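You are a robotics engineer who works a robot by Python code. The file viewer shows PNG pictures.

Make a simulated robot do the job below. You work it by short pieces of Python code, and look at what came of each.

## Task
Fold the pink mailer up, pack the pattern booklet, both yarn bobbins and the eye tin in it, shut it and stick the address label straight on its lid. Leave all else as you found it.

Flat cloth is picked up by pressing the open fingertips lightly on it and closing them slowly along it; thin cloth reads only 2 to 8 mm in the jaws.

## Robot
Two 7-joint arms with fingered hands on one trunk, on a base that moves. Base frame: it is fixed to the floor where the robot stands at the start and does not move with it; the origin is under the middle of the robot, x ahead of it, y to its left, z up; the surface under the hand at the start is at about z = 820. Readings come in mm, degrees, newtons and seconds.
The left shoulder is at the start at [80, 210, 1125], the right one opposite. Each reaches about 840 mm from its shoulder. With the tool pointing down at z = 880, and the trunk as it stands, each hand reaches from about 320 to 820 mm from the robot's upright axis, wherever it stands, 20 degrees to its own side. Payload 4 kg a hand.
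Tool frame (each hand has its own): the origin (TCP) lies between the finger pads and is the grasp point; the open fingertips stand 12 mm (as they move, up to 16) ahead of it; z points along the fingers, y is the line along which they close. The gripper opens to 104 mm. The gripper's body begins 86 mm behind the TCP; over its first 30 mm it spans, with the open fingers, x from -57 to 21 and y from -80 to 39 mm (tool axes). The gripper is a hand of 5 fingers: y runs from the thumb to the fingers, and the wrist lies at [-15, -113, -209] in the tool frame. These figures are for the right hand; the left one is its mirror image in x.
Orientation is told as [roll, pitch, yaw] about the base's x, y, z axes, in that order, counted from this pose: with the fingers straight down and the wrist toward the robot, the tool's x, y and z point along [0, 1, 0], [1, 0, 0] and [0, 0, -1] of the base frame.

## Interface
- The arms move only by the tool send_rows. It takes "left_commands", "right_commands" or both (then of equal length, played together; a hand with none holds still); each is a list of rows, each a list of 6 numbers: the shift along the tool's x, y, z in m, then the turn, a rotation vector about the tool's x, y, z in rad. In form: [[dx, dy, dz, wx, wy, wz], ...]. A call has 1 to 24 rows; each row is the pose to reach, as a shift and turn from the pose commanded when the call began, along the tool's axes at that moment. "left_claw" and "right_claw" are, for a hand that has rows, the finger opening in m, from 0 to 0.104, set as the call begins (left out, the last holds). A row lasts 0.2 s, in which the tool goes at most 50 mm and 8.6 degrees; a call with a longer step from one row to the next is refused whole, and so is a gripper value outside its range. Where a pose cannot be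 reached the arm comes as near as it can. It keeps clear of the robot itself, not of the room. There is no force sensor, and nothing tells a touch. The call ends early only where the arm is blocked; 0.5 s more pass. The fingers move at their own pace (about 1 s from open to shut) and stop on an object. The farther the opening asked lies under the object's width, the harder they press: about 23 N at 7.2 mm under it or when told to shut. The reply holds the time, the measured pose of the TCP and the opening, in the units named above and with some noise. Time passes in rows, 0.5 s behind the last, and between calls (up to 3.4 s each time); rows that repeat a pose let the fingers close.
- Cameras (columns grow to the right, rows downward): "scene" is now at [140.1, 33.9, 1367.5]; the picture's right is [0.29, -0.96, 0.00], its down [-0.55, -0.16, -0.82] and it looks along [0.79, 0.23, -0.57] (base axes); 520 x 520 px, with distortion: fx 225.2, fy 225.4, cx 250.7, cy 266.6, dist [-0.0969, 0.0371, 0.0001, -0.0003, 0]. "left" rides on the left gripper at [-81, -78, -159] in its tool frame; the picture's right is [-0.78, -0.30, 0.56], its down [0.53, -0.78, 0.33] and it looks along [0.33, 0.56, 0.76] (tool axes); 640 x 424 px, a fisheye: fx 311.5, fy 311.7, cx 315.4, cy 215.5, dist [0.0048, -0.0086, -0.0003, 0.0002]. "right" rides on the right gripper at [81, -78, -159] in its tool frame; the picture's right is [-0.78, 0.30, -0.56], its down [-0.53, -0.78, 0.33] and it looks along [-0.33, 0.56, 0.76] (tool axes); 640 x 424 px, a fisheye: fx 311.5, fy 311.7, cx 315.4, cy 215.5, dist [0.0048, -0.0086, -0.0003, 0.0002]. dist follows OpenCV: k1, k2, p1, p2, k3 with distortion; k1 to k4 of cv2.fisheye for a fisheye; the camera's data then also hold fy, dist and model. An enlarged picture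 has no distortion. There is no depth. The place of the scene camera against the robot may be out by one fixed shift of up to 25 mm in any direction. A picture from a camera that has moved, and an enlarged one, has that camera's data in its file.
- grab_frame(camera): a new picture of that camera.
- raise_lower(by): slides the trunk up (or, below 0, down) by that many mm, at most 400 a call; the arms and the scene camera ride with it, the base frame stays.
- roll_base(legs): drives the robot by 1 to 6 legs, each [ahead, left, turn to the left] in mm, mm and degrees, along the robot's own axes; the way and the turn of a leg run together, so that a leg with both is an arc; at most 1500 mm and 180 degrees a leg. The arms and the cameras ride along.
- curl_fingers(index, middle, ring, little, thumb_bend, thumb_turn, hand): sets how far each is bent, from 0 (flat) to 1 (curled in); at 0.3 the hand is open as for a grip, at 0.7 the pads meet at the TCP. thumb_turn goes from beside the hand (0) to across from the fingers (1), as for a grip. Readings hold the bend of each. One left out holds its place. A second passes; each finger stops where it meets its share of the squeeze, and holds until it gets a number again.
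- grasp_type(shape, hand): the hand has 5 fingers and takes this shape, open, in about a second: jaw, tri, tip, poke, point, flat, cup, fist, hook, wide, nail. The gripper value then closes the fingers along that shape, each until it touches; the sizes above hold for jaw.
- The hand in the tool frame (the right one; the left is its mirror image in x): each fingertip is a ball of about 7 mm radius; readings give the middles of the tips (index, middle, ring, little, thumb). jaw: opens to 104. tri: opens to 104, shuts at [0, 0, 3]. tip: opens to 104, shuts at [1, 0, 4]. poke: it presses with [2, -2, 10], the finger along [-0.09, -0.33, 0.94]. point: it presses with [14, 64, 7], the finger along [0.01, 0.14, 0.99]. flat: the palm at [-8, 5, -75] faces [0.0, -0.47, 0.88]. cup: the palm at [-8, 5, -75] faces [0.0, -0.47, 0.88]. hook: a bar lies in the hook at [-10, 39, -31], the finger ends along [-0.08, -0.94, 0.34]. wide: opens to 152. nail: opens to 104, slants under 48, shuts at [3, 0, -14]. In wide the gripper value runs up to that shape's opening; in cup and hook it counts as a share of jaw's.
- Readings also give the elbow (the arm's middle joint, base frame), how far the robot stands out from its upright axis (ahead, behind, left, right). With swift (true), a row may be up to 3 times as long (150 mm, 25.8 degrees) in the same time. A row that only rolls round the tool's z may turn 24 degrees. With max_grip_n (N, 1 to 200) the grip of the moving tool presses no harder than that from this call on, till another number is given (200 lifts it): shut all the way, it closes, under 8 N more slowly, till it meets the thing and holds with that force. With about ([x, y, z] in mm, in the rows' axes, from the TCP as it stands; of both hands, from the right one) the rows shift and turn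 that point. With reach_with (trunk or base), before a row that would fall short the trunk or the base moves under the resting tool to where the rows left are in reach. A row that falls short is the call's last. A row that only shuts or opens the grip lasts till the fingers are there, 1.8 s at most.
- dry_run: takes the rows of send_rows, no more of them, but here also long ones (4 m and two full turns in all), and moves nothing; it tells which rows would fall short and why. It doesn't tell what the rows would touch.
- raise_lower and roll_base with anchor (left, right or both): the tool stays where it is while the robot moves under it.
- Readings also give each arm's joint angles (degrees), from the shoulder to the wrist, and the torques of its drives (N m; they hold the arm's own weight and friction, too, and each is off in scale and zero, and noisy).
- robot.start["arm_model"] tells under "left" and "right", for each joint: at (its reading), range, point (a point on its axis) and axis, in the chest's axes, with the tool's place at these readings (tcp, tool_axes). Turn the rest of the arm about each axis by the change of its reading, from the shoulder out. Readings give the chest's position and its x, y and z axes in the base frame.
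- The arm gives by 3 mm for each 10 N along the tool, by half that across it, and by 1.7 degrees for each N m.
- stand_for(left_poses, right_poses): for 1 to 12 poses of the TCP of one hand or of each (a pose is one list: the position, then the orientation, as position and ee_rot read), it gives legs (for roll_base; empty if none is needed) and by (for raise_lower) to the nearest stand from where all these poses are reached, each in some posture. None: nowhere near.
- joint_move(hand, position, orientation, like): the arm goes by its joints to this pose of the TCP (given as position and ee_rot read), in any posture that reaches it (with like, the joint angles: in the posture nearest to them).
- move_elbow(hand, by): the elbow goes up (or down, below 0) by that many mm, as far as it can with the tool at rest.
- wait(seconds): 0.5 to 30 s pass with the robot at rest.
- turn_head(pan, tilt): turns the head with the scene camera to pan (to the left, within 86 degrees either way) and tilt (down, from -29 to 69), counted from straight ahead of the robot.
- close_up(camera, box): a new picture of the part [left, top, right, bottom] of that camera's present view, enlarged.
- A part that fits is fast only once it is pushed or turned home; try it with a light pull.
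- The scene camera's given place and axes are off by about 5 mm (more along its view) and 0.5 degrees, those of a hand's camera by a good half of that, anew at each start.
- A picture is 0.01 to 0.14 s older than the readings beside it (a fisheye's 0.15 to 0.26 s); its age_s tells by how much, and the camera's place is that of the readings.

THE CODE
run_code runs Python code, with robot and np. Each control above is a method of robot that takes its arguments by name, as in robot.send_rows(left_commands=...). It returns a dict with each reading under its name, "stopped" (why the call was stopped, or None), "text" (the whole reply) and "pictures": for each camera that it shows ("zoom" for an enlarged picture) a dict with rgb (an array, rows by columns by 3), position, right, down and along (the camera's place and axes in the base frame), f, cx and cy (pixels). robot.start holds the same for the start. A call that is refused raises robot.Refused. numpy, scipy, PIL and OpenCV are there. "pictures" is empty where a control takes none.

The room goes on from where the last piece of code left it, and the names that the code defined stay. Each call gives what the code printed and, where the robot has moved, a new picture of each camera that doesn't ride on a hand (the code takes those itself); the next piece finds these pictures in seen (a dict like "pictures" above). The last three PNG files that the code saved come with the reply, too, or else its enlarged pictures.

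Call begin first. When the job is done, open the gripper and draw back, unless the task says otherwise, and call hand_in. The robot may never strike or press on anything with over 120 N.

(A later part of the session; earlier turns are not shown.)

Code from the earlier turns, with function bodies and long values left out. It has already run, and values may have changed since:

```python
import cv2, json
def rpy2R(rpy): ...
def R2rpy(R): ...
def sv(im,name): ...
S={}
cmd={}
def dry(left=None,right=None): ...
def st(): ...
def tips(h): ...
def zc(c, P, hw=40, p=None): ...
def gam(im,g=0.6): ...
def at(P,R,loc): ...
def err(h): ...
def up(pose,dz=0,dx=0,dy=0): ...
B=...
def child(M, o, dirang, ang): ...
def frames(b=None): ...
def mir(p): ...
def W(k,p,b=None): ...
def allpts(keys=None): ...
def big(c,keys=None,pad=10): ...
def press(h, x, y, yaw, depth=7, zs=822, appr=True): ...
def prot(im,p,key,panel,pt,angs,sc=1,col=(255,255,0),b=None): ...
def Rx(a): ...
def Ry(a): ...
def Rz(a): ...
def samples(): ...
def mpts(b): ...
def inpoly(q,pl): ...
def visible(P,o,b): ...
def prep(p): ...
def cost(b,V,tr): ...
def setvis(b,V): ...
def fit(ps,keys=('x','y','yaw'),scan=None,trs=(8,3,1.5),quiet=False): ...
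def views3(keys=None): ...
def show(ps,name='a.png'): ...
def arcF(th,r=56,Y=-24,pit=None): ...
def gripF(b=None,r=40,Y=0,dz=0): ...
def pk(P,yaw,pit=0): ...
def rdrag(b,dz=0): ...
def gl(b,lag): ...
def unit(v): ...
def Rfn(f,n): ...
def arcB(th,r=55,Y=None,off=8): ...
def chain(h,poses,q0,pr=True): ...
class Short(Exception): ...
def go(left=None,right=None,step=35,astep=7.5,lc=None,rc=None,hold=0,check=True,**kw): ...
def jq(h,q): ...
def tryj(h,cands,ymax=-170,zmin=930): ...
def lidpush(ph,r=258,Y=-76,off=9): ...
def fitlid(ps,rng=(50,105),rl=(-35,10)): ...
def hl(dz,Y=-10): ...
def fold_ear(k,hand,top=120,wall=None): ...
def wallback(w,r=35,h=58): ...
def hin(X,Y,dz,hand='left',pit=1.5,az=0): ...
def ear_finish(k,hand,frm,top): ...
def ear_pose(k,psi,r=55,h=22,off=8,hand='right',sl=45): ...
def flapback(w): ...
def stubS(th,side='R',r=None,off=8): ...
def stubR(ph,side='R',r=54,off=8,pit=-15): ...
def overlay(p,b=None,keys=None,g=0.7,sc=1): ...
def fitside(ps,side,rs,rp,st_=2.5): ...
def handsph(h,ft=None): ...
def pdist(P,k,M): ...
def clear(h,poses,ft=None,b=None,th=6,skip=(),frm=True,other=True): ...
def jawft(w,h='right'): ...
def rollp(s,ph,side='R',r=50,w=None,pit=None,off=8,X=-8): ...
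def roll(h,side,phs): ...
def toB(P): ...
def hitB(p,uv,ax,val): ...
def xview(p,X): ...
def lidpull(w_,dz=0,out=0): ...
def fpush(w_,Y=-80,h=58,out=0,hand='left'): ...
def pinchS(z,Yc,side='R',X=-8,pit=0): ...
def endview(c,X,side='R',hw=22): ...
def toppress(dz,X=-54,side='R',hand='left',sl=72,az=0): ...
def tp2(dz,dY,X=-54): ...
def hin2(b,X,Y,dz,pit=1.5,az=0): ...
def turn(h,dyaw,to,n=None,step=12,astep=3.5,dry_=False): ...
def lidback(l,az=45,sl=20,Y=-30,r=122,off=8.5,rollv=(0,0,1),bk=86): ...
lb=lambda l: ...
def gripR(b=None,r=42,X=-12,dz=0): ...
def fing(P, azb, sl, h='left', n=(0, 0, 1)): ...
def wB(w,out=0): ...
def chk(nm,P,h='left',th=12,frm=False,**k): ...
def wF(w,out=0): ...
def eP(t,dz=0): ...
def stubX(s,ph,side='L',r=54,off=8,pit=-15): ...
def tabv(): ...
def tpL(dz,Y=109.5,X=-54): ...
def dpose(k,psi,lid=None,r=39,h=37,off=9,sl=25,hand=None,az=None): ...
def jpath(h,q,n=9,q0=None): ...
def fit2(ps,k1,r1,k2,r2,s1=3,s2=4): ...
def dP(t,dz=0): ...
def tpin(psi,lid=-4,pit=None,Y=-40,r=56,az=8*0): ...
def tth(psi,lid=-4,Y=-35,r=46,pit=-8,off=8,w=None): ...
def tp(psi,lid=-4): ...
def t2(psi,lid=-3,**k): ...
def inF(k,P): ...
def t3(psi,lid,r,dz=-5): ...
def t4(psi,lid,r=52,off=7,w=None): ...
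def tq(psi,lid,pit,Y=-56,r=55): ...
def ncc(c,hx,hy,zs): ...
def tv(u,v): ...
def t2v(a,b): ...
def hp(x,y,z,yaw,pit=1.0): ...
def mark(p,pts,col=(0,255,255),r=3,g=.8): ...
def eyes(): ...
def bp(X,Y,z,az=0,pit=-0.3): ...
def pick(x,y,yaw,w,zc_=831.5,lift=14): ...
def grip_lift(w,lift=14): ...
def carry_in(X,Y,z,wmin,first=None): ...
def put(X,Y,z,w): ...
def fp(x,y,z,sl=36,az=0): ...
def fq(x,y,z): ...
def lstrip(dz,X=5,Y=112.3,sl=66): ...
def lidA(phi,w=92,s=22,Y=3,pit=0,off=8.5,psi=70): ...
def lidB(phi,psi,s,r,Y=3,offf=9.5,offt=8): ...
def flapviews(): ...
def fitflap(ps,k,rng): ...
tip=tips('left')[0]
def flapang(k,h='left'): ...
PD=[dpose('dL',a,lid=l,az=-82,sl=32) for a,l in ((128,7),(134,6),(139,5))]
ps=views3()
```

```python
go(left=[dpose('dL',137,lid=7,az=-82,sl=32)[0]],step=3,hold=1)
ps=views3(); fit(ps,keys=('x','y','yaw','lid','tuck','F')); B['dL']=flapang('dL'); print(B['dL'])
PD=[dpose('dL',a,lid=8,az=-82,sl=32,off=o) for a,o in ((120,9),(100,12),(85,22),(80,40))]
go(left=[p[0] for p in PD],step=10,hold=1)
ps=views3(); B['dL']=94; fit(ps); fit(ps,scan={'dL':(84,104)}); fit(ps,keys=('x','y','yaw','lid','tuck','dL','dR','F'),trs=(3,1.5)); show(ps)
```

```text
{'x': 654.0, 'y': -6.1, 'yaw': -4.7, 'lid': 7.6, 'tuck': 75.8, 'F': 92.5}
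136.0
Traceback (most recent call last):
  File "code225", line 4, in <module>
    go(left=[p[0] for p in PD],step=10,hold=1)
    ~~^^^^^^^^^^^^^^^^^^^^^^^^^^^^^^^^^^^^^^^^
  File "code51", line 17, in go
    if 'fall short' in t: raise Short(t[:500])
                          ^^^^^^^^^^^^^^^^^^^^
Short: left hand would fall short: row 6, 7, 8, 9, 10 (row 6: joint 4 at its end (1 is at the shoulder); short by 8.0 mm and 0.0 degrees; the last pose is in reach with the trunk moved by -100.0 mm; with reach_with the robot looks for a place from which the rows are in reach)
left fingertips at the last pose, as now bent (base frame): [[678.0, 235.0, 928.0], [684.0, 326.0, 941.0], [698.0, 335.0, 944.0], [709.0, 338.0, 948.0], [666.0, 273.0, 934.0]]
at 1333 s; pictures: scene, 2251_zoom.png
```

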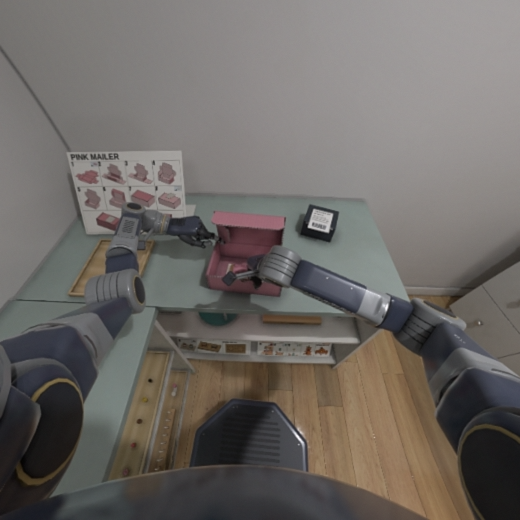

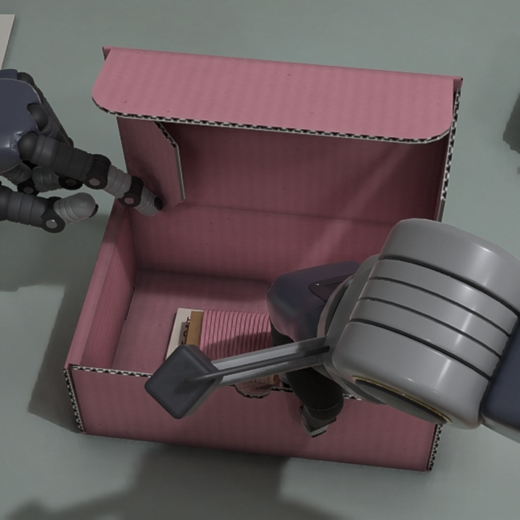

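```python
PD=[dpose('dL',a,lid=8,az=z,sl=s,off=o) for a,o,z,s in ((120,9,-78,34),(100,12,-72,36),(85,22,-68,38),(80,40,-65,40))]
P=[p[0] for p in PD]; P[-1]=up(P[-1],10,dx=-30)
print(dry(left=P)[:100])
go(left=P,step=10,hold=1)
ps=views3(); B['dL']=94; fit(ps); fit(ps,scan={'dL':(84,104)}); fit(ps,keys=('x','y','yaw','lid','tuck','dL','dR','F'),trs=(3,1.5)); show(ps)
```

```text
every row is in reach
left fingertips at the last pose, as now bent (base frame): [[648.0, 231.0, 93
{'x': 647.7, 'y': 4.1, 'yaw': 3.0}
{'x': 647.8, 'y': 4.3, 'yaw': 2.9, 'dL': 104.1}
{'x': 648.6, 'y': 4.8, 'yaw': 2.6, 'lid': 8.6, 'tuck': 76.1, 'dL': 104.7, 'dR': 92.4, 'F': 91.0}
at 1335 s; pictures: scene, a.png
```

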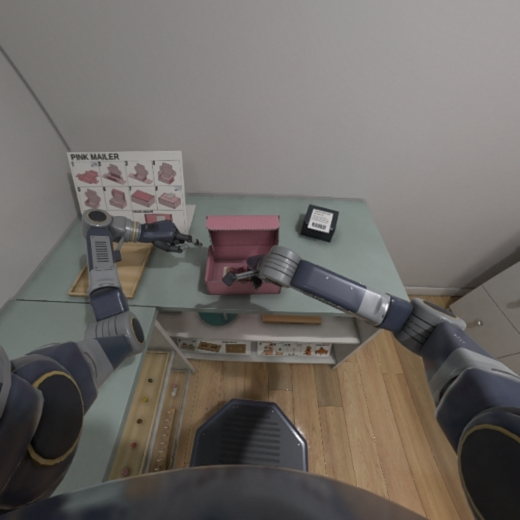

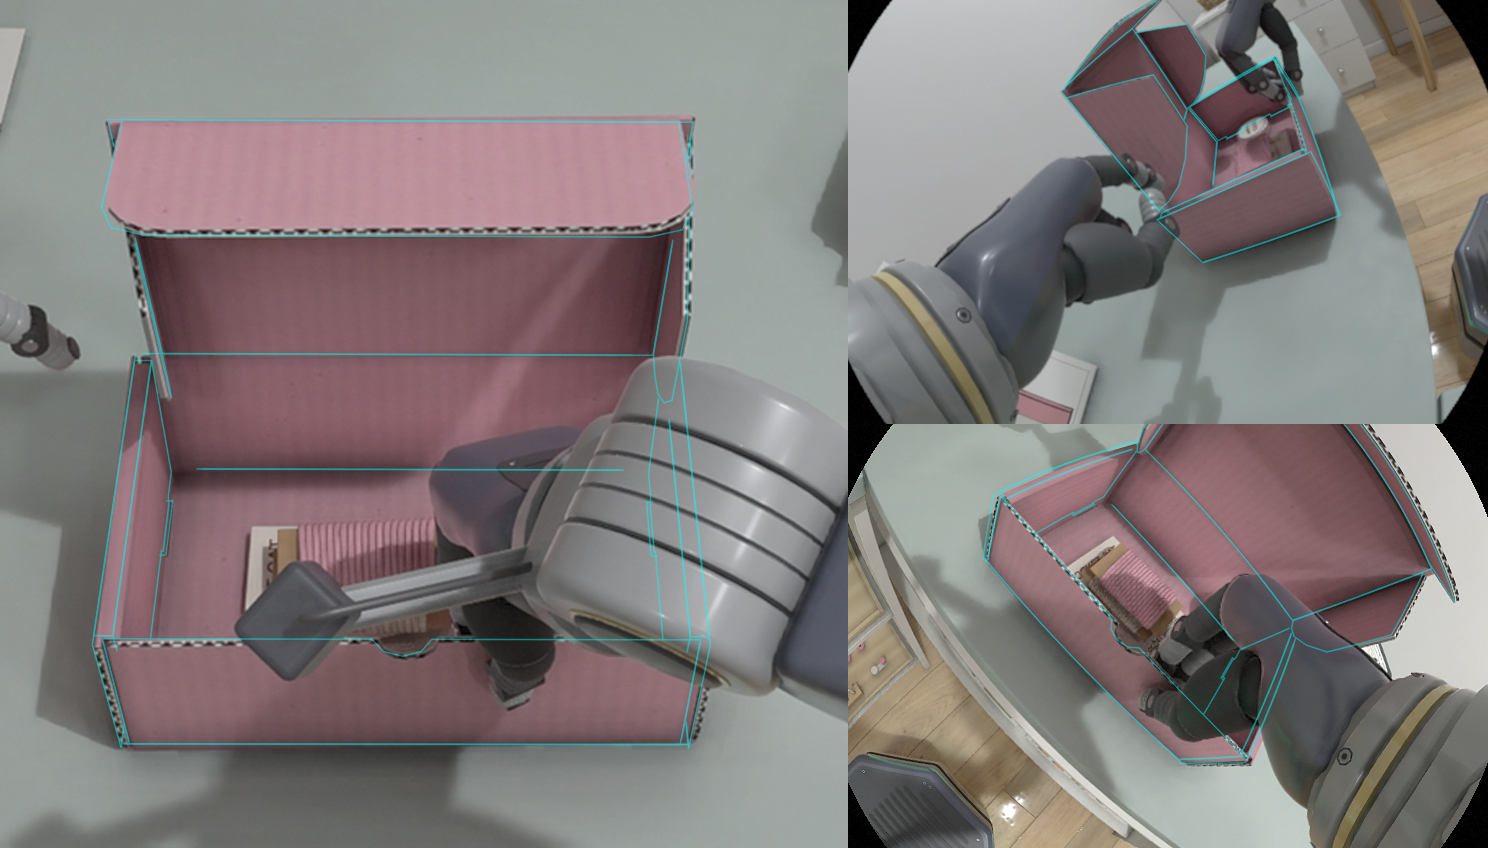

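```python
def lstrip(dz,X=5,Y=112.3,sl=66,az=-90): return fing(W('base',(X,Y,74.7+9+dz)),az,sl,'left')
go(rc=34,hold=4)
go(right=[up(cmd['right'],50),up(cmd['right'],110,dx=-20)],step=20)
ps=views3(); fit(ps); fit(ps,keys=('x','y','yaw','lid','tuck','dL','dR','F'),trs=(3,1.5)); show(ps)
for az in (-90,-80,-72):
    P=[lstrip(25,X=0,Y=130,sl=55,az=az),lstrip(2,X=0,Y=112.8,sl=62,az=az),lstrip(-15,X=0,Y=113.5,sl=62,az=az)]
    print(az,clear('left',P[:2],th=12),dry(left=P)[:150])
```

```text
{'x': 649.2, 'y': 3.7, 'yaw': 3.7}
{'x': 649.0, 'y': 3.8, 'yaw': 3.7, 'lid': 8.3, 'tuck': 77.6, 'dL': 103.8, 'dR': 94.7, 'F': 91.7}
-90 {'sL': (3, 'tip0', 1), 'aL': (3, 'tip0', 1), 'bL': (5, 'tip0', 1)} every row is in reach
left fingertips at the last pose, as now bent (base frame): [[620.0, 204.0, 890.0], [629.0, 278.0, 946.0], [643.0, 284.0, 952.0]
-80 {'sL': (3, 'tip0', 1), 'aL': (3, 'tip0', 1), 'bL': (5, 'tip0', 1)} every row is in reach
left fingertips at the last pose, as now bent (base frame): [[620.0, 204.0, 890.0], [616.0, 279.0, 946.0], [629.0, 287.0, 952.0]
-72 {'sL': (3, 'tip0', 1), 'aL': (3, 'tip0', 1), 'bL': (5, 'tip0', 1)} every row is in reach
left fingertips at the last pose, as now bent (base frame): [[620.0, 204.0, 890.0], [605.0, 278.0, 946.0], [617.0, 288.0, 952.0]
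at 1340 s; pictures: scene, a.png
```

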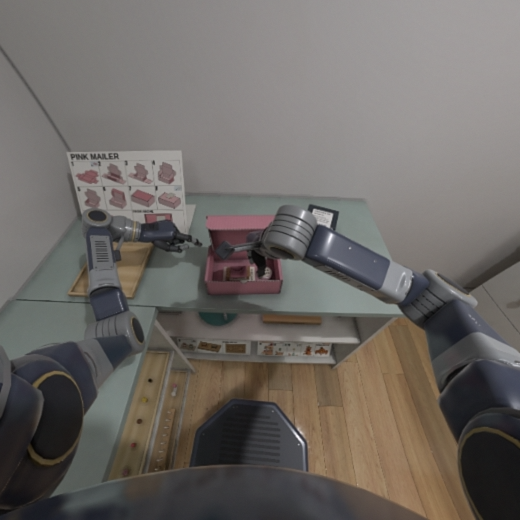

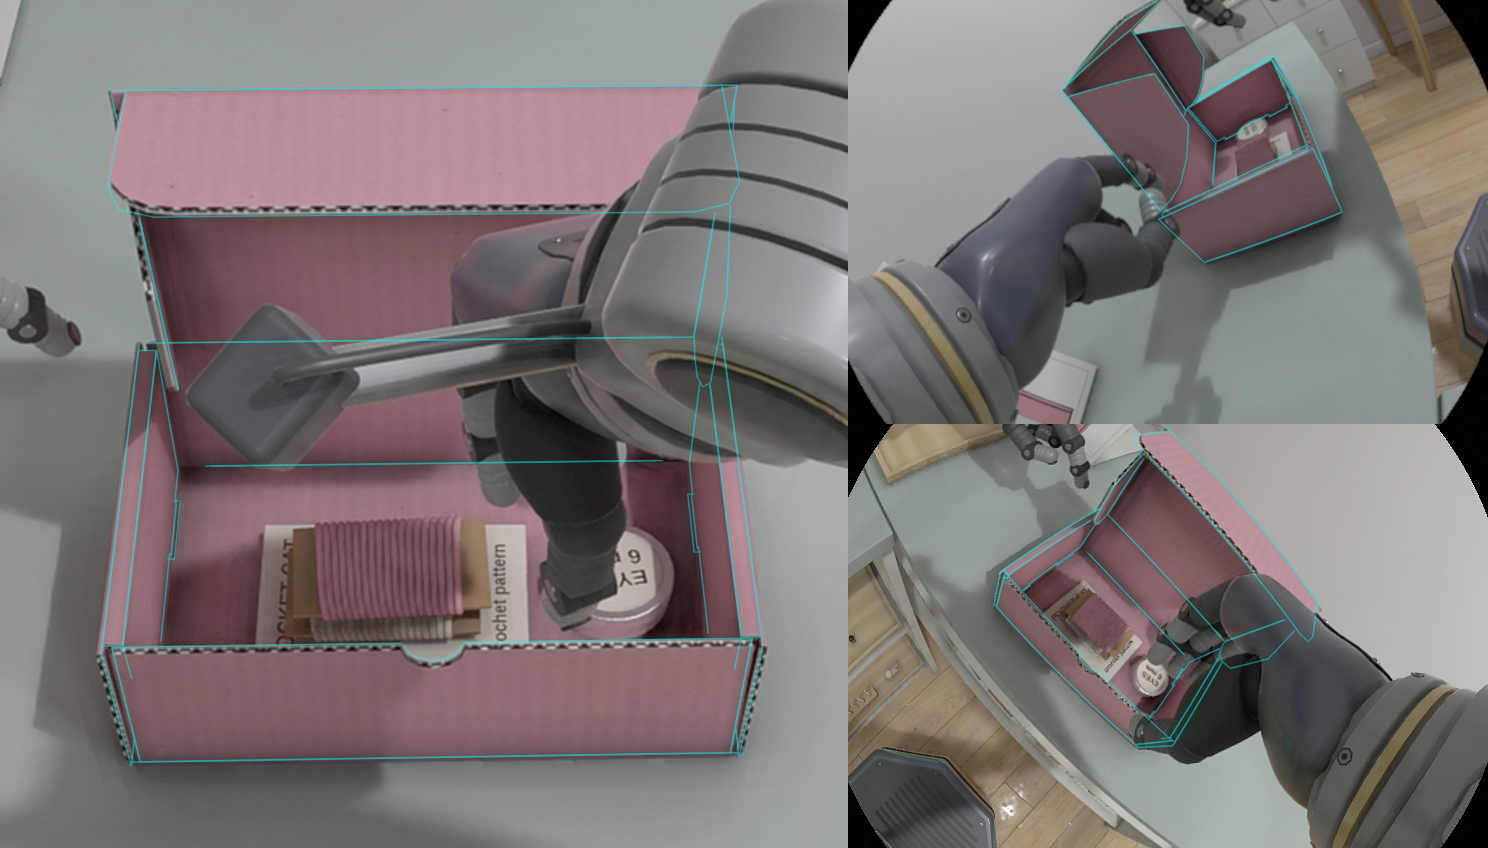

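```python
B['F']=90; B['Bk']=90.3
go(left=[lstrip(25,X=5,Y=130,sl=55,az=-84),lstrip(3,X=5,Y=112.8,sl=62,az=-84)],step=15,hold=1)
go(left=[lstrip(-16,X=5,Y=113.6,sl=62,az=-84)],step=5,hold=1)
print(toB(tips('left')[0]), S['left_fingertips'][0])
p0=lidA(4,Y=15,w=100)[0]
PP=[up(cmd['right'],115,dx=-10),up(p0,75),p0]
print(clear('right',PP,ft=jawft(100),th=20)); print(dry(right=PP)[:100])
go(right=PP[:1]); go(right=PP[1:2],rc=100); go(right=PP[2:],step=20,hold=1); st()
ps=views3(); fit(ps,keys=('x','y','yaw','lid','tuck')); show(ps); print(toB(tips('right')).round(), toB(tips('left')[0]))
```

```text
[  3.71356003 110.54444751  78.49847824] [-15.6, 66.2, -2.1]
{'tuck': (-6, 'f3', 0), 'lid': (9, 'tip1', 2)}
every row is in reach
right fingertips at the last pose, as now bent (base frame): [[675.0, 122.0, 1
left [650.5 180.  896. ] [  0.4  -3.7 -80.8] w 96.0 point err [ 0.3 -2.   8.7] 2.6 q [25, 44, -10, 61, 49, -103, -84] elb [ 365.  244. 1003.]
right [ 661.7   19.  1015.4] [0.1 0.4 3.7] w 97.5 jaw err [ 0.8 -0.6 -0.1] 0.4 q [-2, 74, -69, 74, 36, -86, 60] elb [ 451. -274. 1146.]
{'x': 650.3, 'y': 3.2, 'yaw': 3.8, 'lid': 7.2, 'tuck': 75.4}
[[ 70.  21. 191.]
 [ 69.   4. 190.]
 [ 70. -13. 194.]
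 [ 65. -28. 211.]
 [-45.  15. 192.]] [  3.08059257 112.28417669  78.86909223]
at 1347 s; pictures: scene, a.png
```

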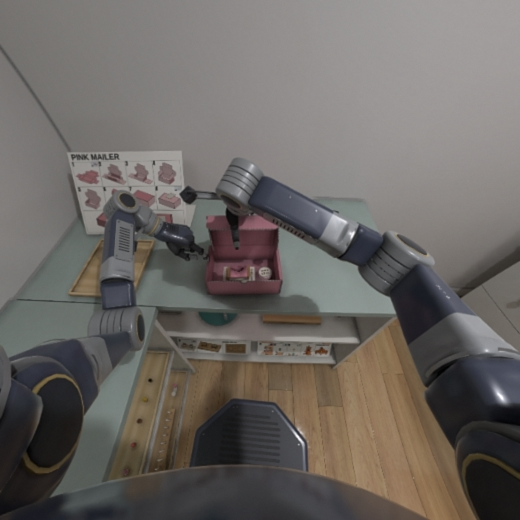

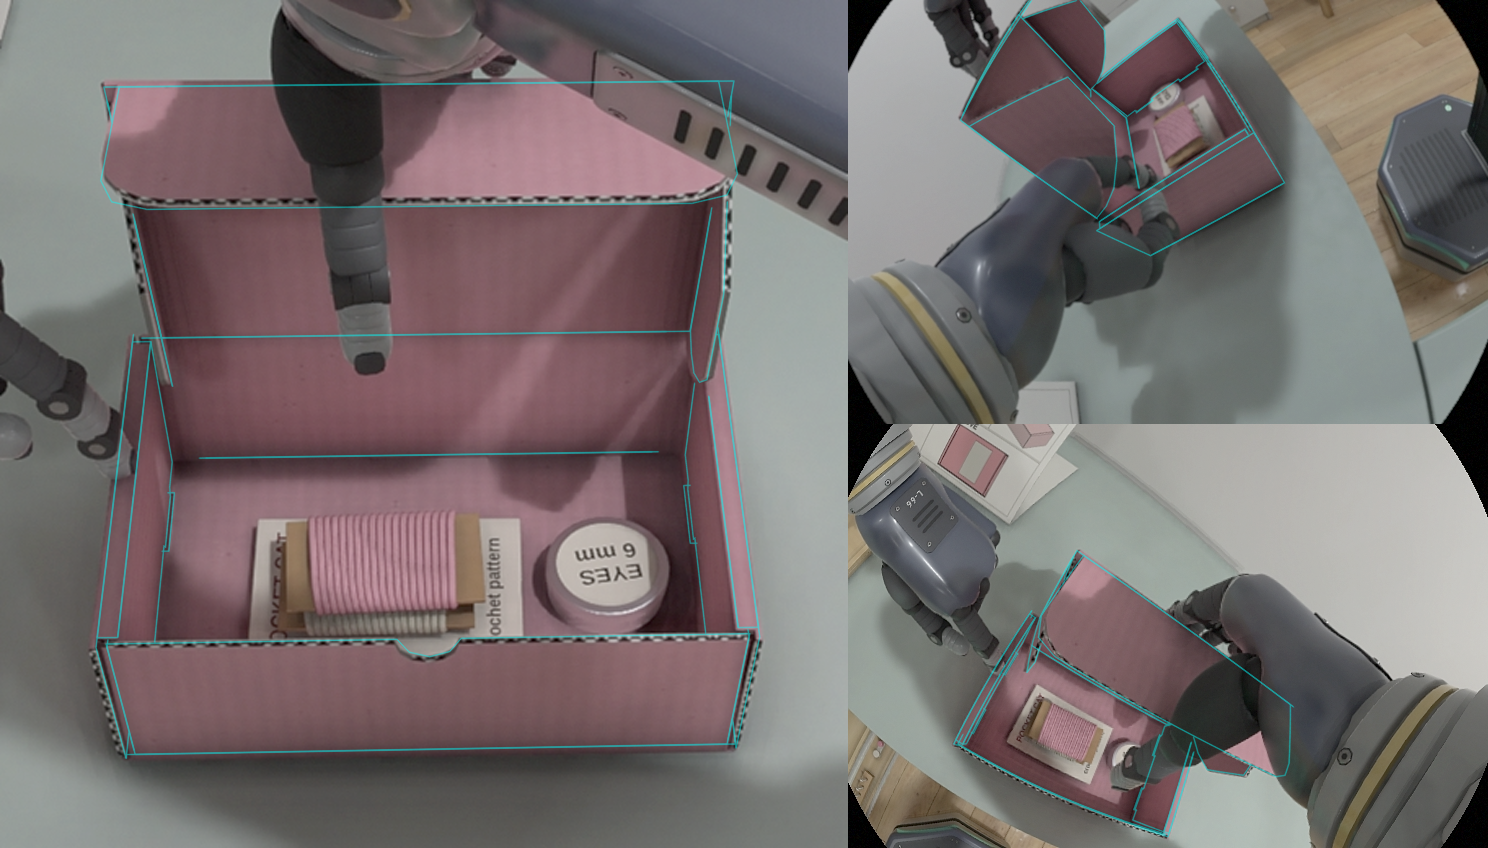

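```python
go(right=[lidA(a,Y=15,w=97.5)[0] for a in (10,16,22,27,32,38)],step=6,hold=1); st()
ps=views3(); fit(ps,scan={'lid':(22,42)}); fit(ps,keys=('x','y','yaw','lid','tuck','pitch'),trs=(3,1.5)); show(ps); print(toB(tips('right')).round(), toB(tips('left')[0]))
```

```text
left [650.9 180.6 895.2] [  0.5  -3.5 -80.9] w 96.0 point err [ 0.7 -1.5  7.9] 2.4 q [25, 44, -10, 61, 48, -103, -84] elb [ 365.  244. 1003.]
right [599.3  14.6 997.7] [0.1 0.3 3.7] w 98.0 jaw err [ 1.2 -0.2  2.4] 0.3 q [1, 69, -73, 88, 32, -93, 68] elb [ 444. -293. 1124.]
{'x': 648.6, 'y': 3.3, 'yaw': 3.8, 'lid': 38.5}
{'x': 648.9, 'y': 3.3, 'yaw': 3.8, 'lid': 38.4, 'tuck': 74.0, 'pitch': -0.2}
[[   0.   20.  171.]
 [   9.    5.  173.]
 [   9.  -14.  177.]
 [   5.  -28.  193.]
 [-106.   15.  175.]] [  5.04886917 112.6575069   77.80774915]
at 1351 s; pictures: scene, a.png
```

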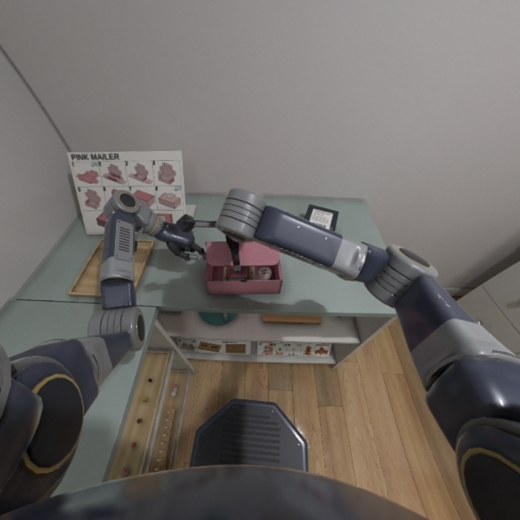

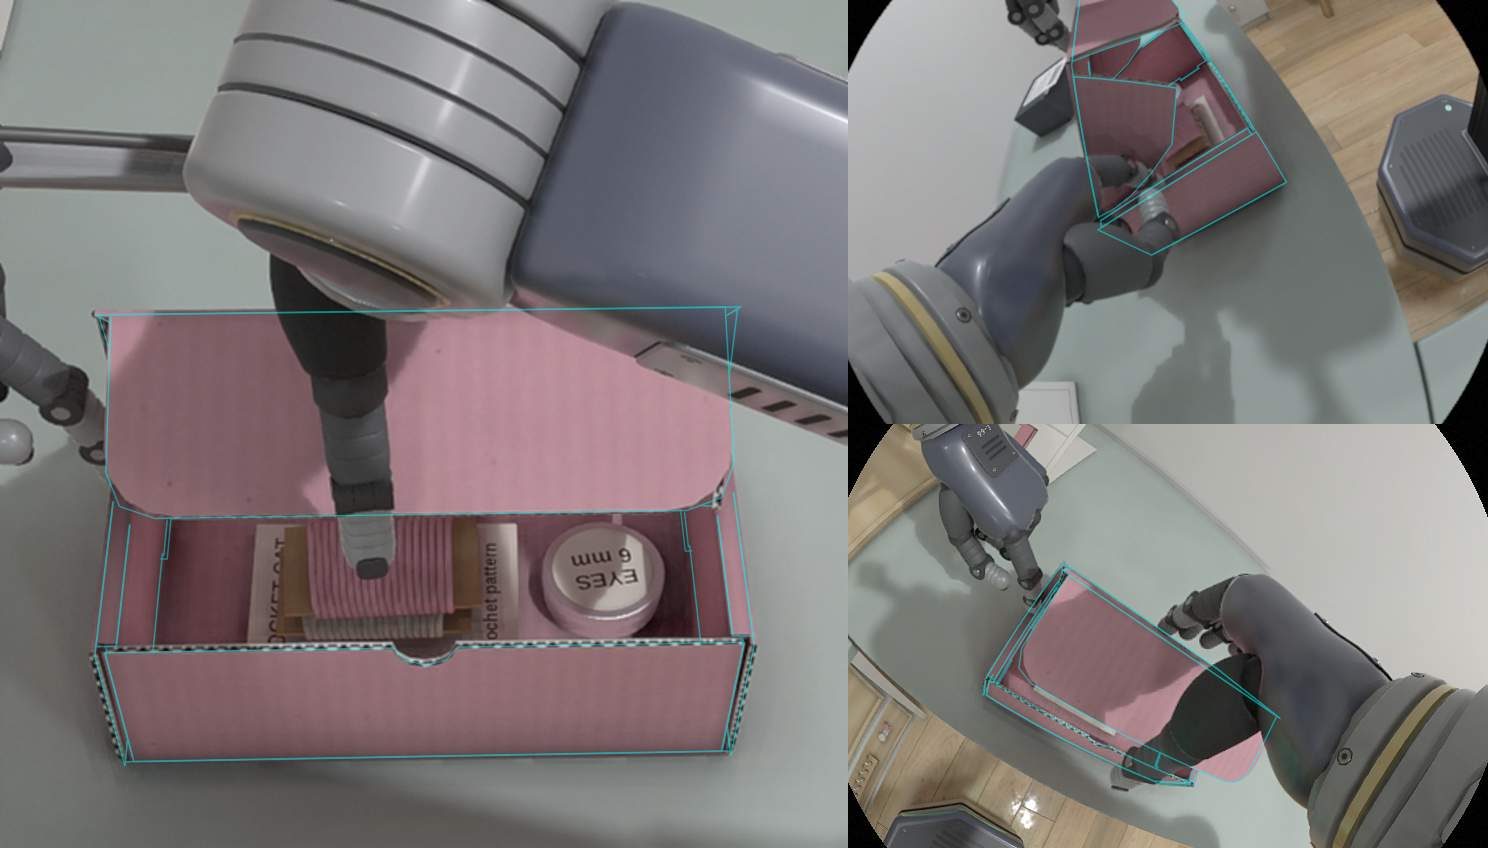

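```python
B['pitch']=0
SB=[(46,74,25,47),(48,80,30,46),(50,90,38,45),(52,100,44,44),(55,110,48,42),(58,113,50,41),(62,113,50,40),(66,111,50,40),(69,108,50,39)]
PB=[lidB(*s,Y=12) for s in SB]
for s,(p,b,w) in zip(SB,PB):
    print(s,toB(p[0]).round(),np.round(R2rpy(p[1])),round(w,1),clear('right',[p],ft=jawft(w),b=b,frm=False,th=14), toB(W('tuck',(67,0),b)).round())
print(dry(right=[p[0] for p in PB])[:100])
```

```text
(46, 74, 25, 47) [-40.  12. 159.] [-0. -5.  4.] 54.1 {'lid': (1, 'tip1', 0), 'tuck': (0, 'tip4', 0)} [-87.  -0. 136.]
(48, 80, 30, 46) [-39.  12. 152.] [-0. -8.  4.] 55.0 {'lid': (1, 'tip1', 0), 'tuck': (0, 'tip4', 0)} [-85.   0. 124.]
(50, 90, 38, 45) [-36.  12. 142.] [  0. -10.   4.] 55.9 {'lid': (1, 'tip1', 0), 'tuck': (0, 'tip4', 0)} [-79.  -0. 111.]
(52, 100, 44, 44) [-33.  12. 134.] [  0. -13.   4.] 54.6 {'lid': (1, 'tip1', 0), 'tuck': (0, 'tip4', 0)} [-70.  -0.  99.]
(55, 110, 48, 42) [-31.  12. 127.] [  0. -17.   4.] 50.7 {'lid': (1, 'tip1', 0), 'tuck': (0, 'tip4', 0)} [-60.   0.  88.]
(58, 113, 50, 41) [-32.  12. 121.] [  0. -19.   4.] 49.8 {'lid': (1, 'tip1', 0), 'tuck': (0, 'tip4', 0)} [-57.  -0.  80.]
(62, 113, 50, 40) [-35.  12. 114.] [  0. -22.   4.] 49.3 {'lid': (1, 'tip1', 0), 'tuck': (0, 'tip4', 0)} [-58.   0.  71.]
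(66, 111, 50, 40) [-38.  12. 107.] [  0. -25.   4.] 50.4 {'F': (10, 'tip4', 0), 'lid': (1, 'tip1', 0), 'tuck': (0, 'tip4', 0)} [-60.   0.  62.]
(69, 108, 50, 39) [-40.  12. 102.] [ -0. -26.   4.] 51.6 {'F': (3, 'tip4', 0), 'lid': (1, 'tip1', 0), 'tuck': (0, 'tip4', 0)} [-62.   0.  56.]
every row is in reach
right fingertips at the last pose, as now bent (base frame): [[644.0, 112.0, 9
at 1351 s; pictures: scene
```

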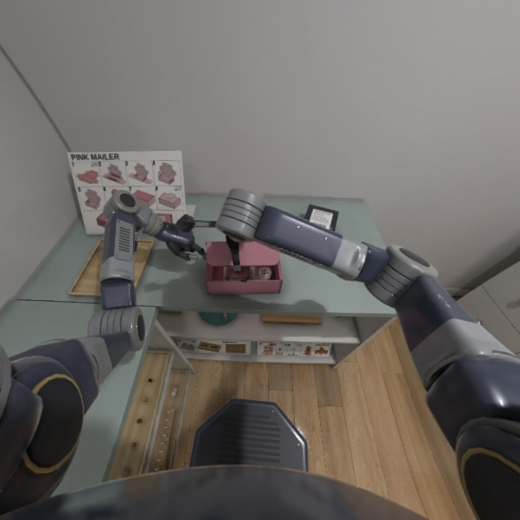

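```python
for a,w,pit in ((41,84,-1),(43,71,-3),(45,60,-4)):
    go(right=[lidA(a,Y=13,w=w,s=24,pit=pit)[0]],rc=w,step=6)
for p,b,w in PB[1:4]:
    go(right=[p],rc=w if abs(w-S['right_grip_width'])>3 else None,step=5,astep=2)
st()
ps=views3(); fit2(ps,'lid',(40,60),'tuck',(74,110)); show(ps); print(toB(tips('right')).round(), toB(tips('left')[0]))
```

```text
left [651.  180.7 895.4] [  0.4  -3.5 -80.5] w 96.2 point err [ 0.8 -1.4  8.1] 2.4 q [25, 44, -10, 61, 48, -103, -84] elb [ 367.  240. 1005.]
right [616.2  12.5 957.8] [  0.3 -12.8   4.1] w 71.4 jaw err [ 1.3 -0.6  2.3] 0.5 q [5, 63, -84, 92, 14, -84, 76] elb [ 427. -311. 1094.]
{'x': 649.3, 'y': 2.6, 'yaw': 4.0, 'lid': 44.0, 'tuck': 96.1}
[[ 13.  18. 143.]
 [ 11.   1. 144.]
 [ 11. -15. 147.]
 [  5. -30. 159.]
 [-69.  12. 124.]] [  6.3890699  113.66434819  78.04467722]
at 1356 s; pictures: scene, a.png
```

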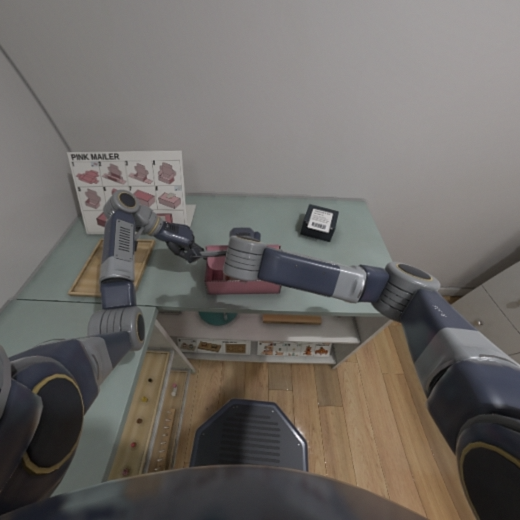

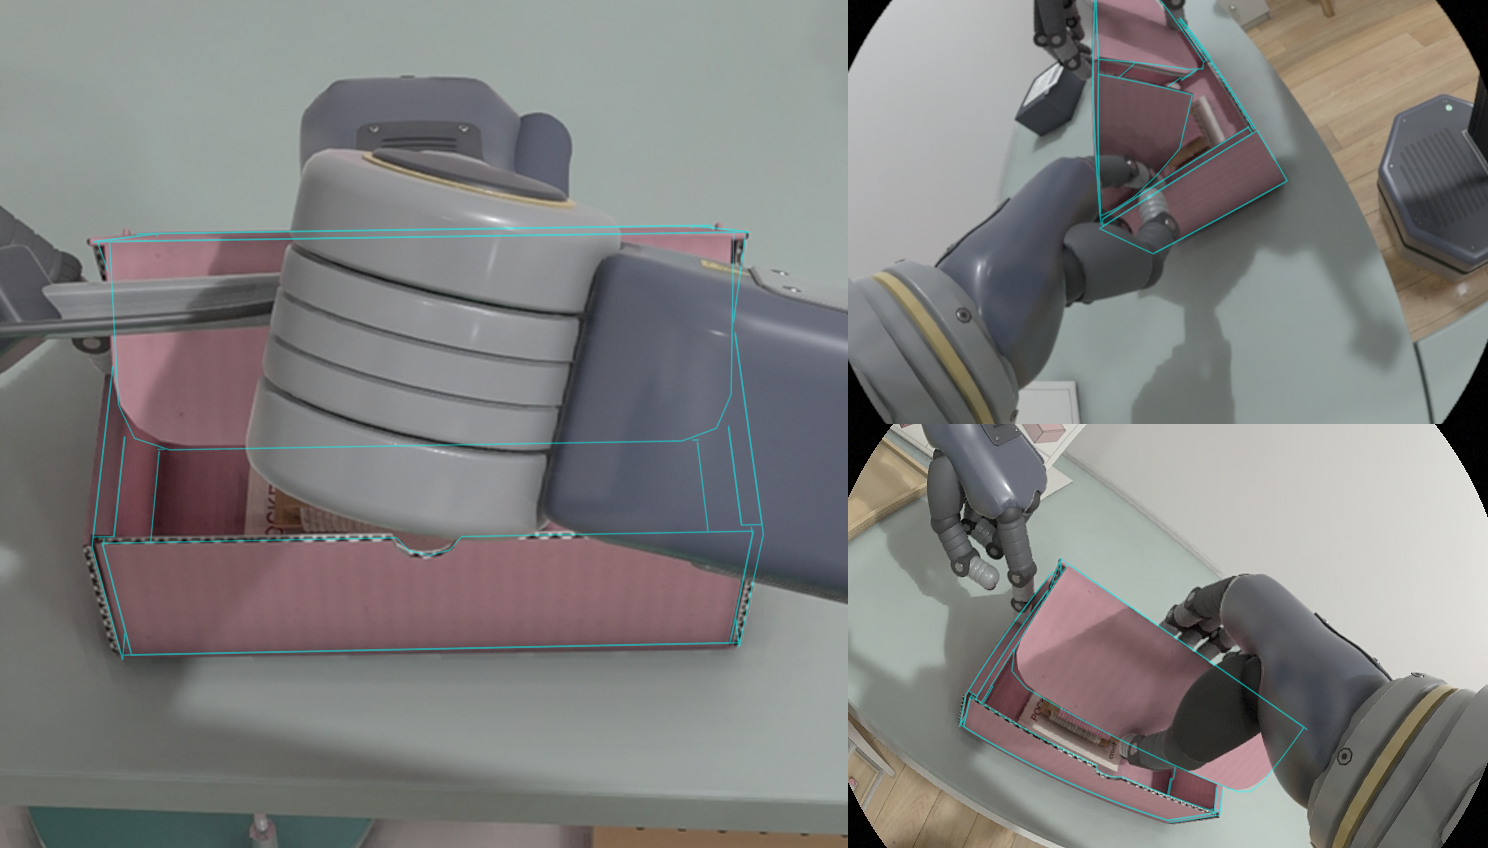

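```python
fit(ps,keys=('x','y','yaw','lid','tuck','pitch','z'),trs=(3,1.5))
T=tips('right')[4]
print((np.linalg.inv(frames()['tuck'])@np.r_[T,1])[:3].round(1),[(np.linalg.inv(frames()['lid'])@np.r_[t,1])[:3].round(1) for t in tips('right')[:4]])
print(S['right_fingertips'],[ (k,S[k]) for k in S if 'bend' in k])
z1=zc('left',W('tuck',(30,10)),hw=130); z3=zc('right',T,hw=70)
sv(np.vstack([cv2.resize(gam(overlay(z1)),(900,596)),cv2.resize(gam(overlay(z3)),(900,596))]),'b.png')
```

```text
{'x': 649.8, 'y': 2.6, 'yaw': 3.9, 'lid': 43.7, 'tuck': 100.2, 'pitch': -0.6, 'z': 821.1}
[64.1 11.5 -6.3] [array([89.5, 18.1, -6.9]), array([91.5,  1.4, -6.9]), array([ 93.7, -14.6,  -8.9]), array([105.8, -30.1, -13.1])]
[[5.8, 45.2, 4.1], [-10.8, 44.0, 2.3], [-26.8, 44.5, -0.7], [-42.2, 41.6, -13.3], [-0.4, -38.7, 3.9]] [('left_bend', [0.29, 1.0, 1.0, 1.0, 0.99, 0.87]), ('right_bend', [0.4, 0.42, 0.42, 0.46, 0.44, 0.99])]
at 1356 s; pictures: b.png
```

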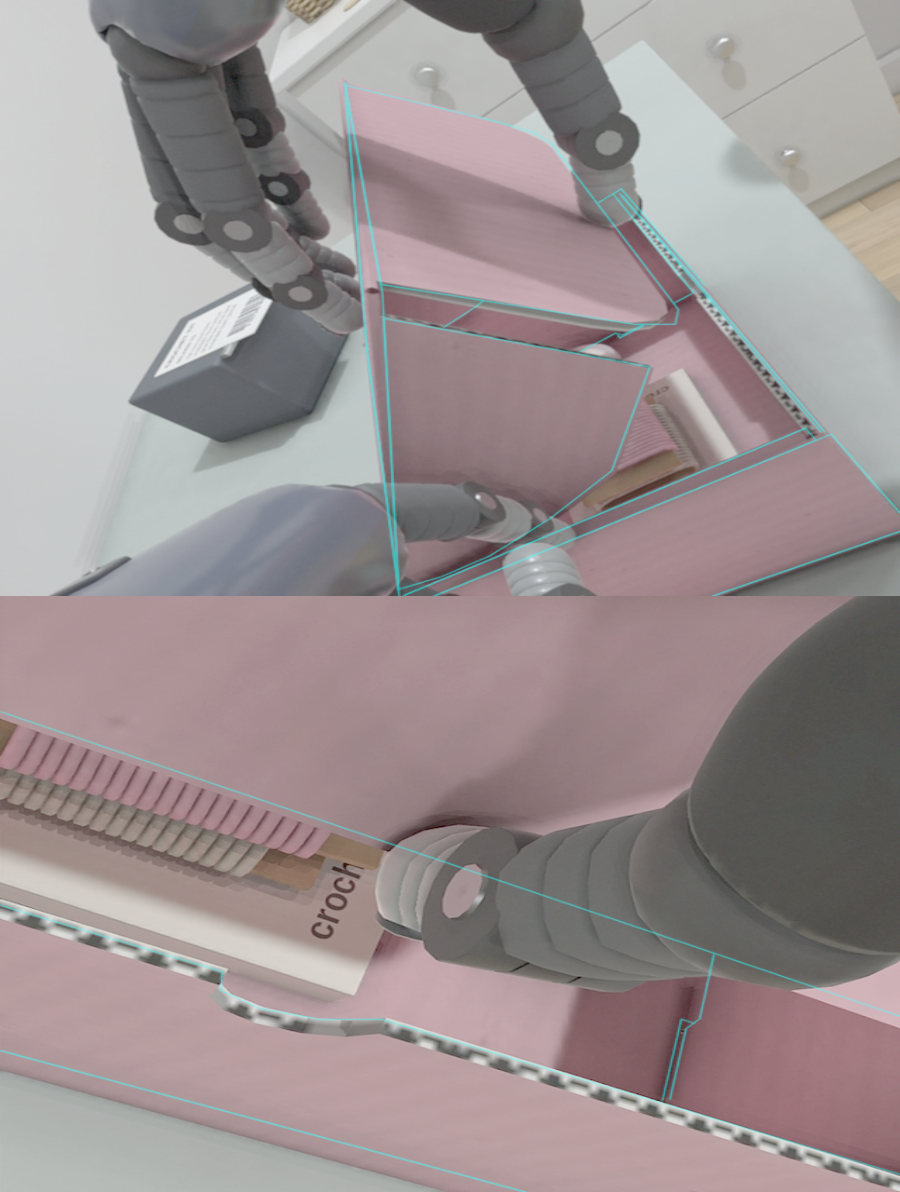

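```python
from scipy.optimize import brentq
def lidC(phi,psi,r,yF,yT,Y=12,offf=7,offt=6.5,zF=3.5,zT=3.5):
    b={**B,'lid':phi,'tuck':psi}; D=np.hypot(yF-yT,zF-zT)
    T=W('tuck',(r,Y,-offt),b)
    s=brentq(lambda s:np.linalg.norm(W('lid',(139-s,Y,-offf),b)-T)-D,10,125)
    F=W('lid',(139-s,Y,-offf),b); d=F-T
    pit=-np.degrees(np.arcsin(d[2]/D))
    return at(T,Rz(B['yaw'])@rpy2R([0,pit,0]),(0,yT,zT)),b,s
def lidstate():
    M=frames(); t=tips('right')
    print('thumb on tuck',(np.linalg.inv(M['tuck'])@np.r_[t[4],1])[:3].round(1),'fingers on lid',[(np.linalg.inv(M['lid'])@np.r_[x,1])[[0,2]].round(1).tolist() for x in t[:3]],'tuck tip',toB(W('tuck',(67,0))).round(1),'w',S['right_grip_width'],[f[1] for f in S['right_fingertips']])
B['pitch']=0;B['z']=821
for a in ((44,100,63,44.5,-39,6.5),(44,88,61,44,-41,6.5),(44,78,58,43.5,-43,9),(46,78,44,38,-38,11),(48,80,44,38,-38,6.5),(52,95,44,38.5,-38.5,6.5),(55,108,44,39,-39,6.5),(60,111,43,39,-39,6.5),(66,110,41,39,-39,6.5)):
    p,b,s=lidC(*a[:5],offt=a[5]); print(a,round(s),toB(p[0]).round(),np.round(R2rpy(p[1])),clear('right',[p],ft=jawft(a[3]-a[4]-15.4),b=b,frm=False,th=14))
print(toB(cmd['right'][0]),R2rpy(cmd['right'][1]))
```

```text
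(44, 100, 63, 44.5, -39, 6.5) 50 [-31.  12. 137.] [ -0. -11.   4.] {'lid': (-4, 'tip1', 0), 'tuck': (0, 'tip4', 0)}
(44, 88, 61, 44, -41, 6.5) 43 [-35.  12. 145.] [-0. -7.  4.] {'lid': (-3, 'tip1', 0), 'tuck': (-1, 'tip4', 0)}
(44, 78, 58, 43.5, -43, 9) 40 [-37.  12. 153.] [0. 0. 4.] {'lid': (-2, 'tip1', 0), 'tuck': (1, 'tip4', 0)}
(46, 78, 44, 38, -38, 11) 39 [-34.  12. 154.] [-0.  5.  4.] {'lid': (-2, 'tip1', 0), 'tuck': (3, 'tip4', 0)}
(48, 80, 44, 38, -38, 6.5) 44 [-33.  12. 146.] [0. 1. 4.] {'lid': (-2, 'tip1', 0), 'tuck': (-1, 'tip4', 0)}
(52, 95, 44, 38.5, -38.5, 6.5) 55 [-30.  12. 131.] [ 0. -4.  4.] {'lid': (-2, 'tip1', 0), 'tuck': (-1, 'tip4', 0)}
(55, 108, 44, 39, -39, 6.5) 67 [-24.  12. 120.] [ 0. -6.  4.] {'lid': (-2, 'tip1', 0), 'tuck': (-2, 'tip4', 0)}
(60, 111, 43, 39, -39, 6.5) 70 [-25.  12. 111.] [  0. -10.   4.] {'lid': (-2, 'tip1', 0), 'tuck': (-2, 'tip4', 0)}
(66, 110, 41, 39, -39, 6.5) 70 [-29.  12. 102.] [  0. -14.   4.] {'F': (9, 'tip4', 0), 'lid': (-2, 'tip1', 0), 'tuck': (-2, 'tip4', 0)}
[-34.08694632  12.7634535  134.49833625] [  0.         -13.08946936   3.80243002]
at 1356 s; pictures: none, as the robot has not moved
```

```python
go(right=[lidC(44,88,61,44,-41)[0],lidC(44,78,58,43.5,-43,offt=11)[0]],rc=71,step=4,astep=3)
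go(right=[lidC(45,78,46,43.5,-43,offt=19)[0]],step=4,astep=3)
ps=views3(); fit2(ps,'lid',(38,52),'tuck',(70,95),s1=2,s2=3); lidstate()
go(right=[lidC(46,78,44,38,-38,offt=12)[0]],rc=60,step=3,astep=2,hold=2)
ps=views3(); fit2(ps,'lid',(38,52),'tuck',(70,95),s1=2,s2=3); lidstate(); show(ps)
```

```text
{'x': 649.9, 'y': 3.9, 'yaw': 4.1, 'lid': 43.2, 'tuck': 73.7}
thumb on tuck [ 46.9  11.  -11.6] fingers on lid [[95.7, -6.3], [97.0, -7.7], [99.0, -8.3]] tuck tip [-84.3  -0.  143.8] w 69.6 [44.2, 44.0, 42.7, 40.5, -38.7]
{'x': 649.0, 'y': 3.0, 'yaw': 3.7, 'lid': 45.1, 'tuck': 80.8}
thumb on tuck [35.1 13.3 -8.5] fingers on lid [[102.6, -7.0], [101.9, -7.9], [107.9, -7.6]] tuck tip [-82.1   0.  131.6] w 52.4 [35.3, 36.3, 31.4, 32.1, -29.3]
at 1360 s; pictures: scene, a.png
```

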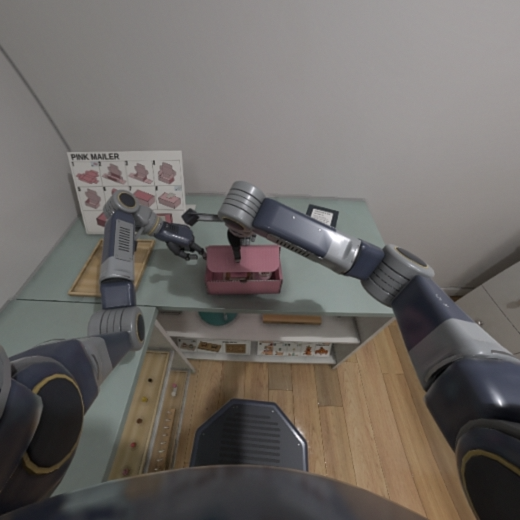

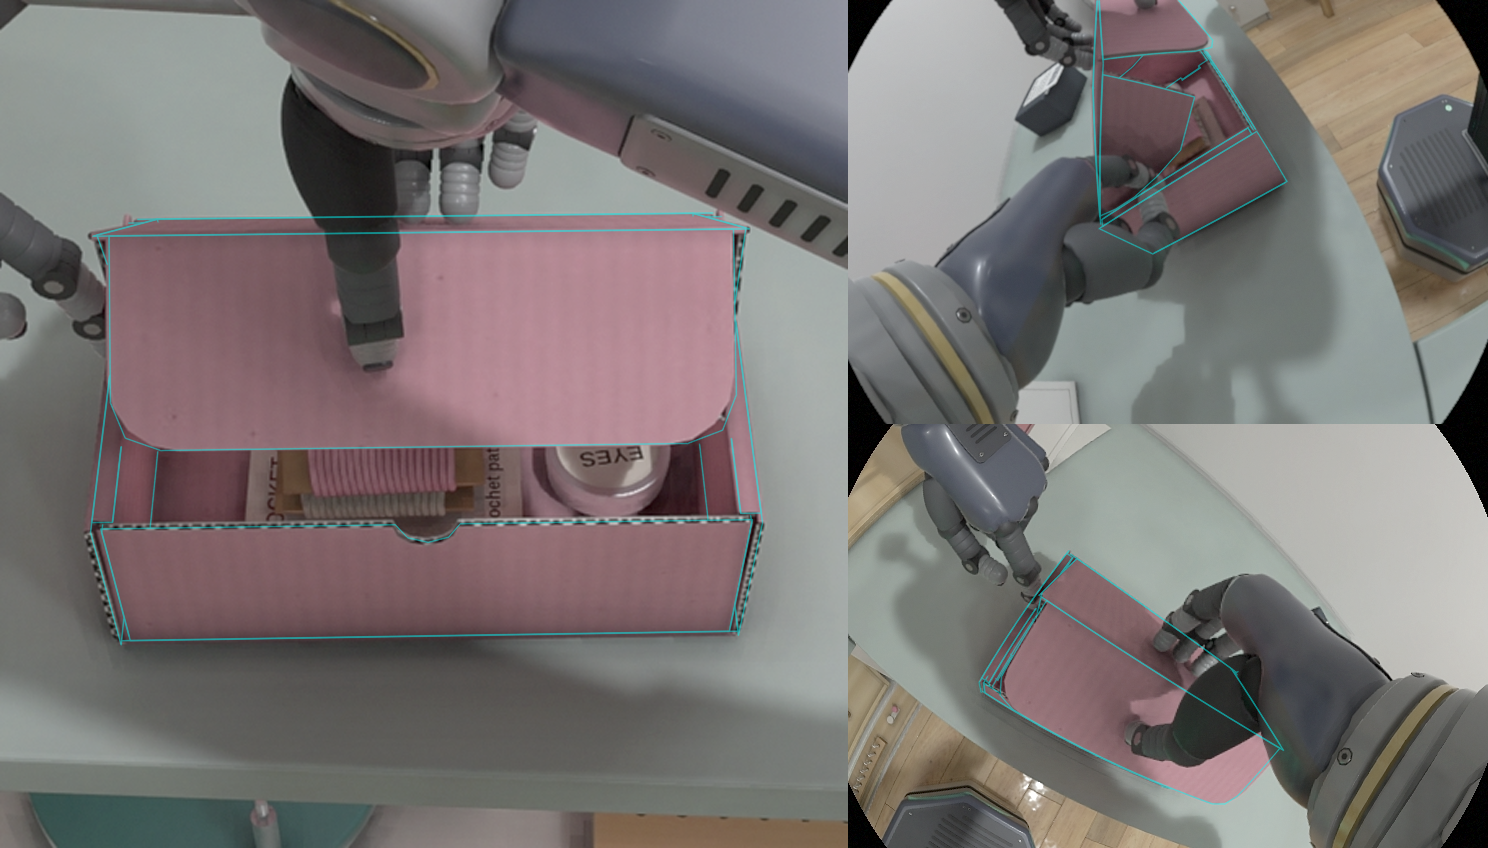

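```python
def fy():
    f=np.array(S['right_fingertips']); return f[:2,1].mean(),f[4,1]
yF,yT=fy()
P=[lidC(a,t,r,yF+k,yT-k*.7,offf=7.2,offt=7.5)[0] for a,t,r,k in ((47,87,37,0.5),(49,94,38,1),(51,101,39,1.5),(53,107,40,2))]
go(right=P,step=4,astep=2,hold=1)
ps=views3(); fit2(ps,'lid',(42,58),'tuck',(85,115),s1=2,s2=3); lidstate(); show(ps); st()
```

```text
{'x': 649.5, 'y': 3.1, 'yaw': 3.8, 'lid': 51.8, 'tuck': 95.6}
thumb on tuck [46.1 11.4 -7.2] fingers on lid [[87.0, -6.1], [86.3, -5.8], [89.3, -8.8]] tuck tip [-74.6  -0.  102.1] w 60.5 [36.7, 37.0, 37.0, 40.4, -39.2]
left [652.  178.2 896.4] [  0.3  -3.5 -80.7] w 95.8 point err [ 1.9 -3.9  9.1] 2.4 q [25, 44, -10, 61, 48, -103, -84] elb [ 367.  240. 1005.]
right [617.8  13.5 952. ] [ 0.2 -7.2  3.7] w 60.5 jaw err [0.6 0.5 2.2] 0.3 q [4, 64, -80, 87, 21, -84, 73] elb [ 431. -306. 1100.]
at 1363 s; pictures: scene, a.png
```

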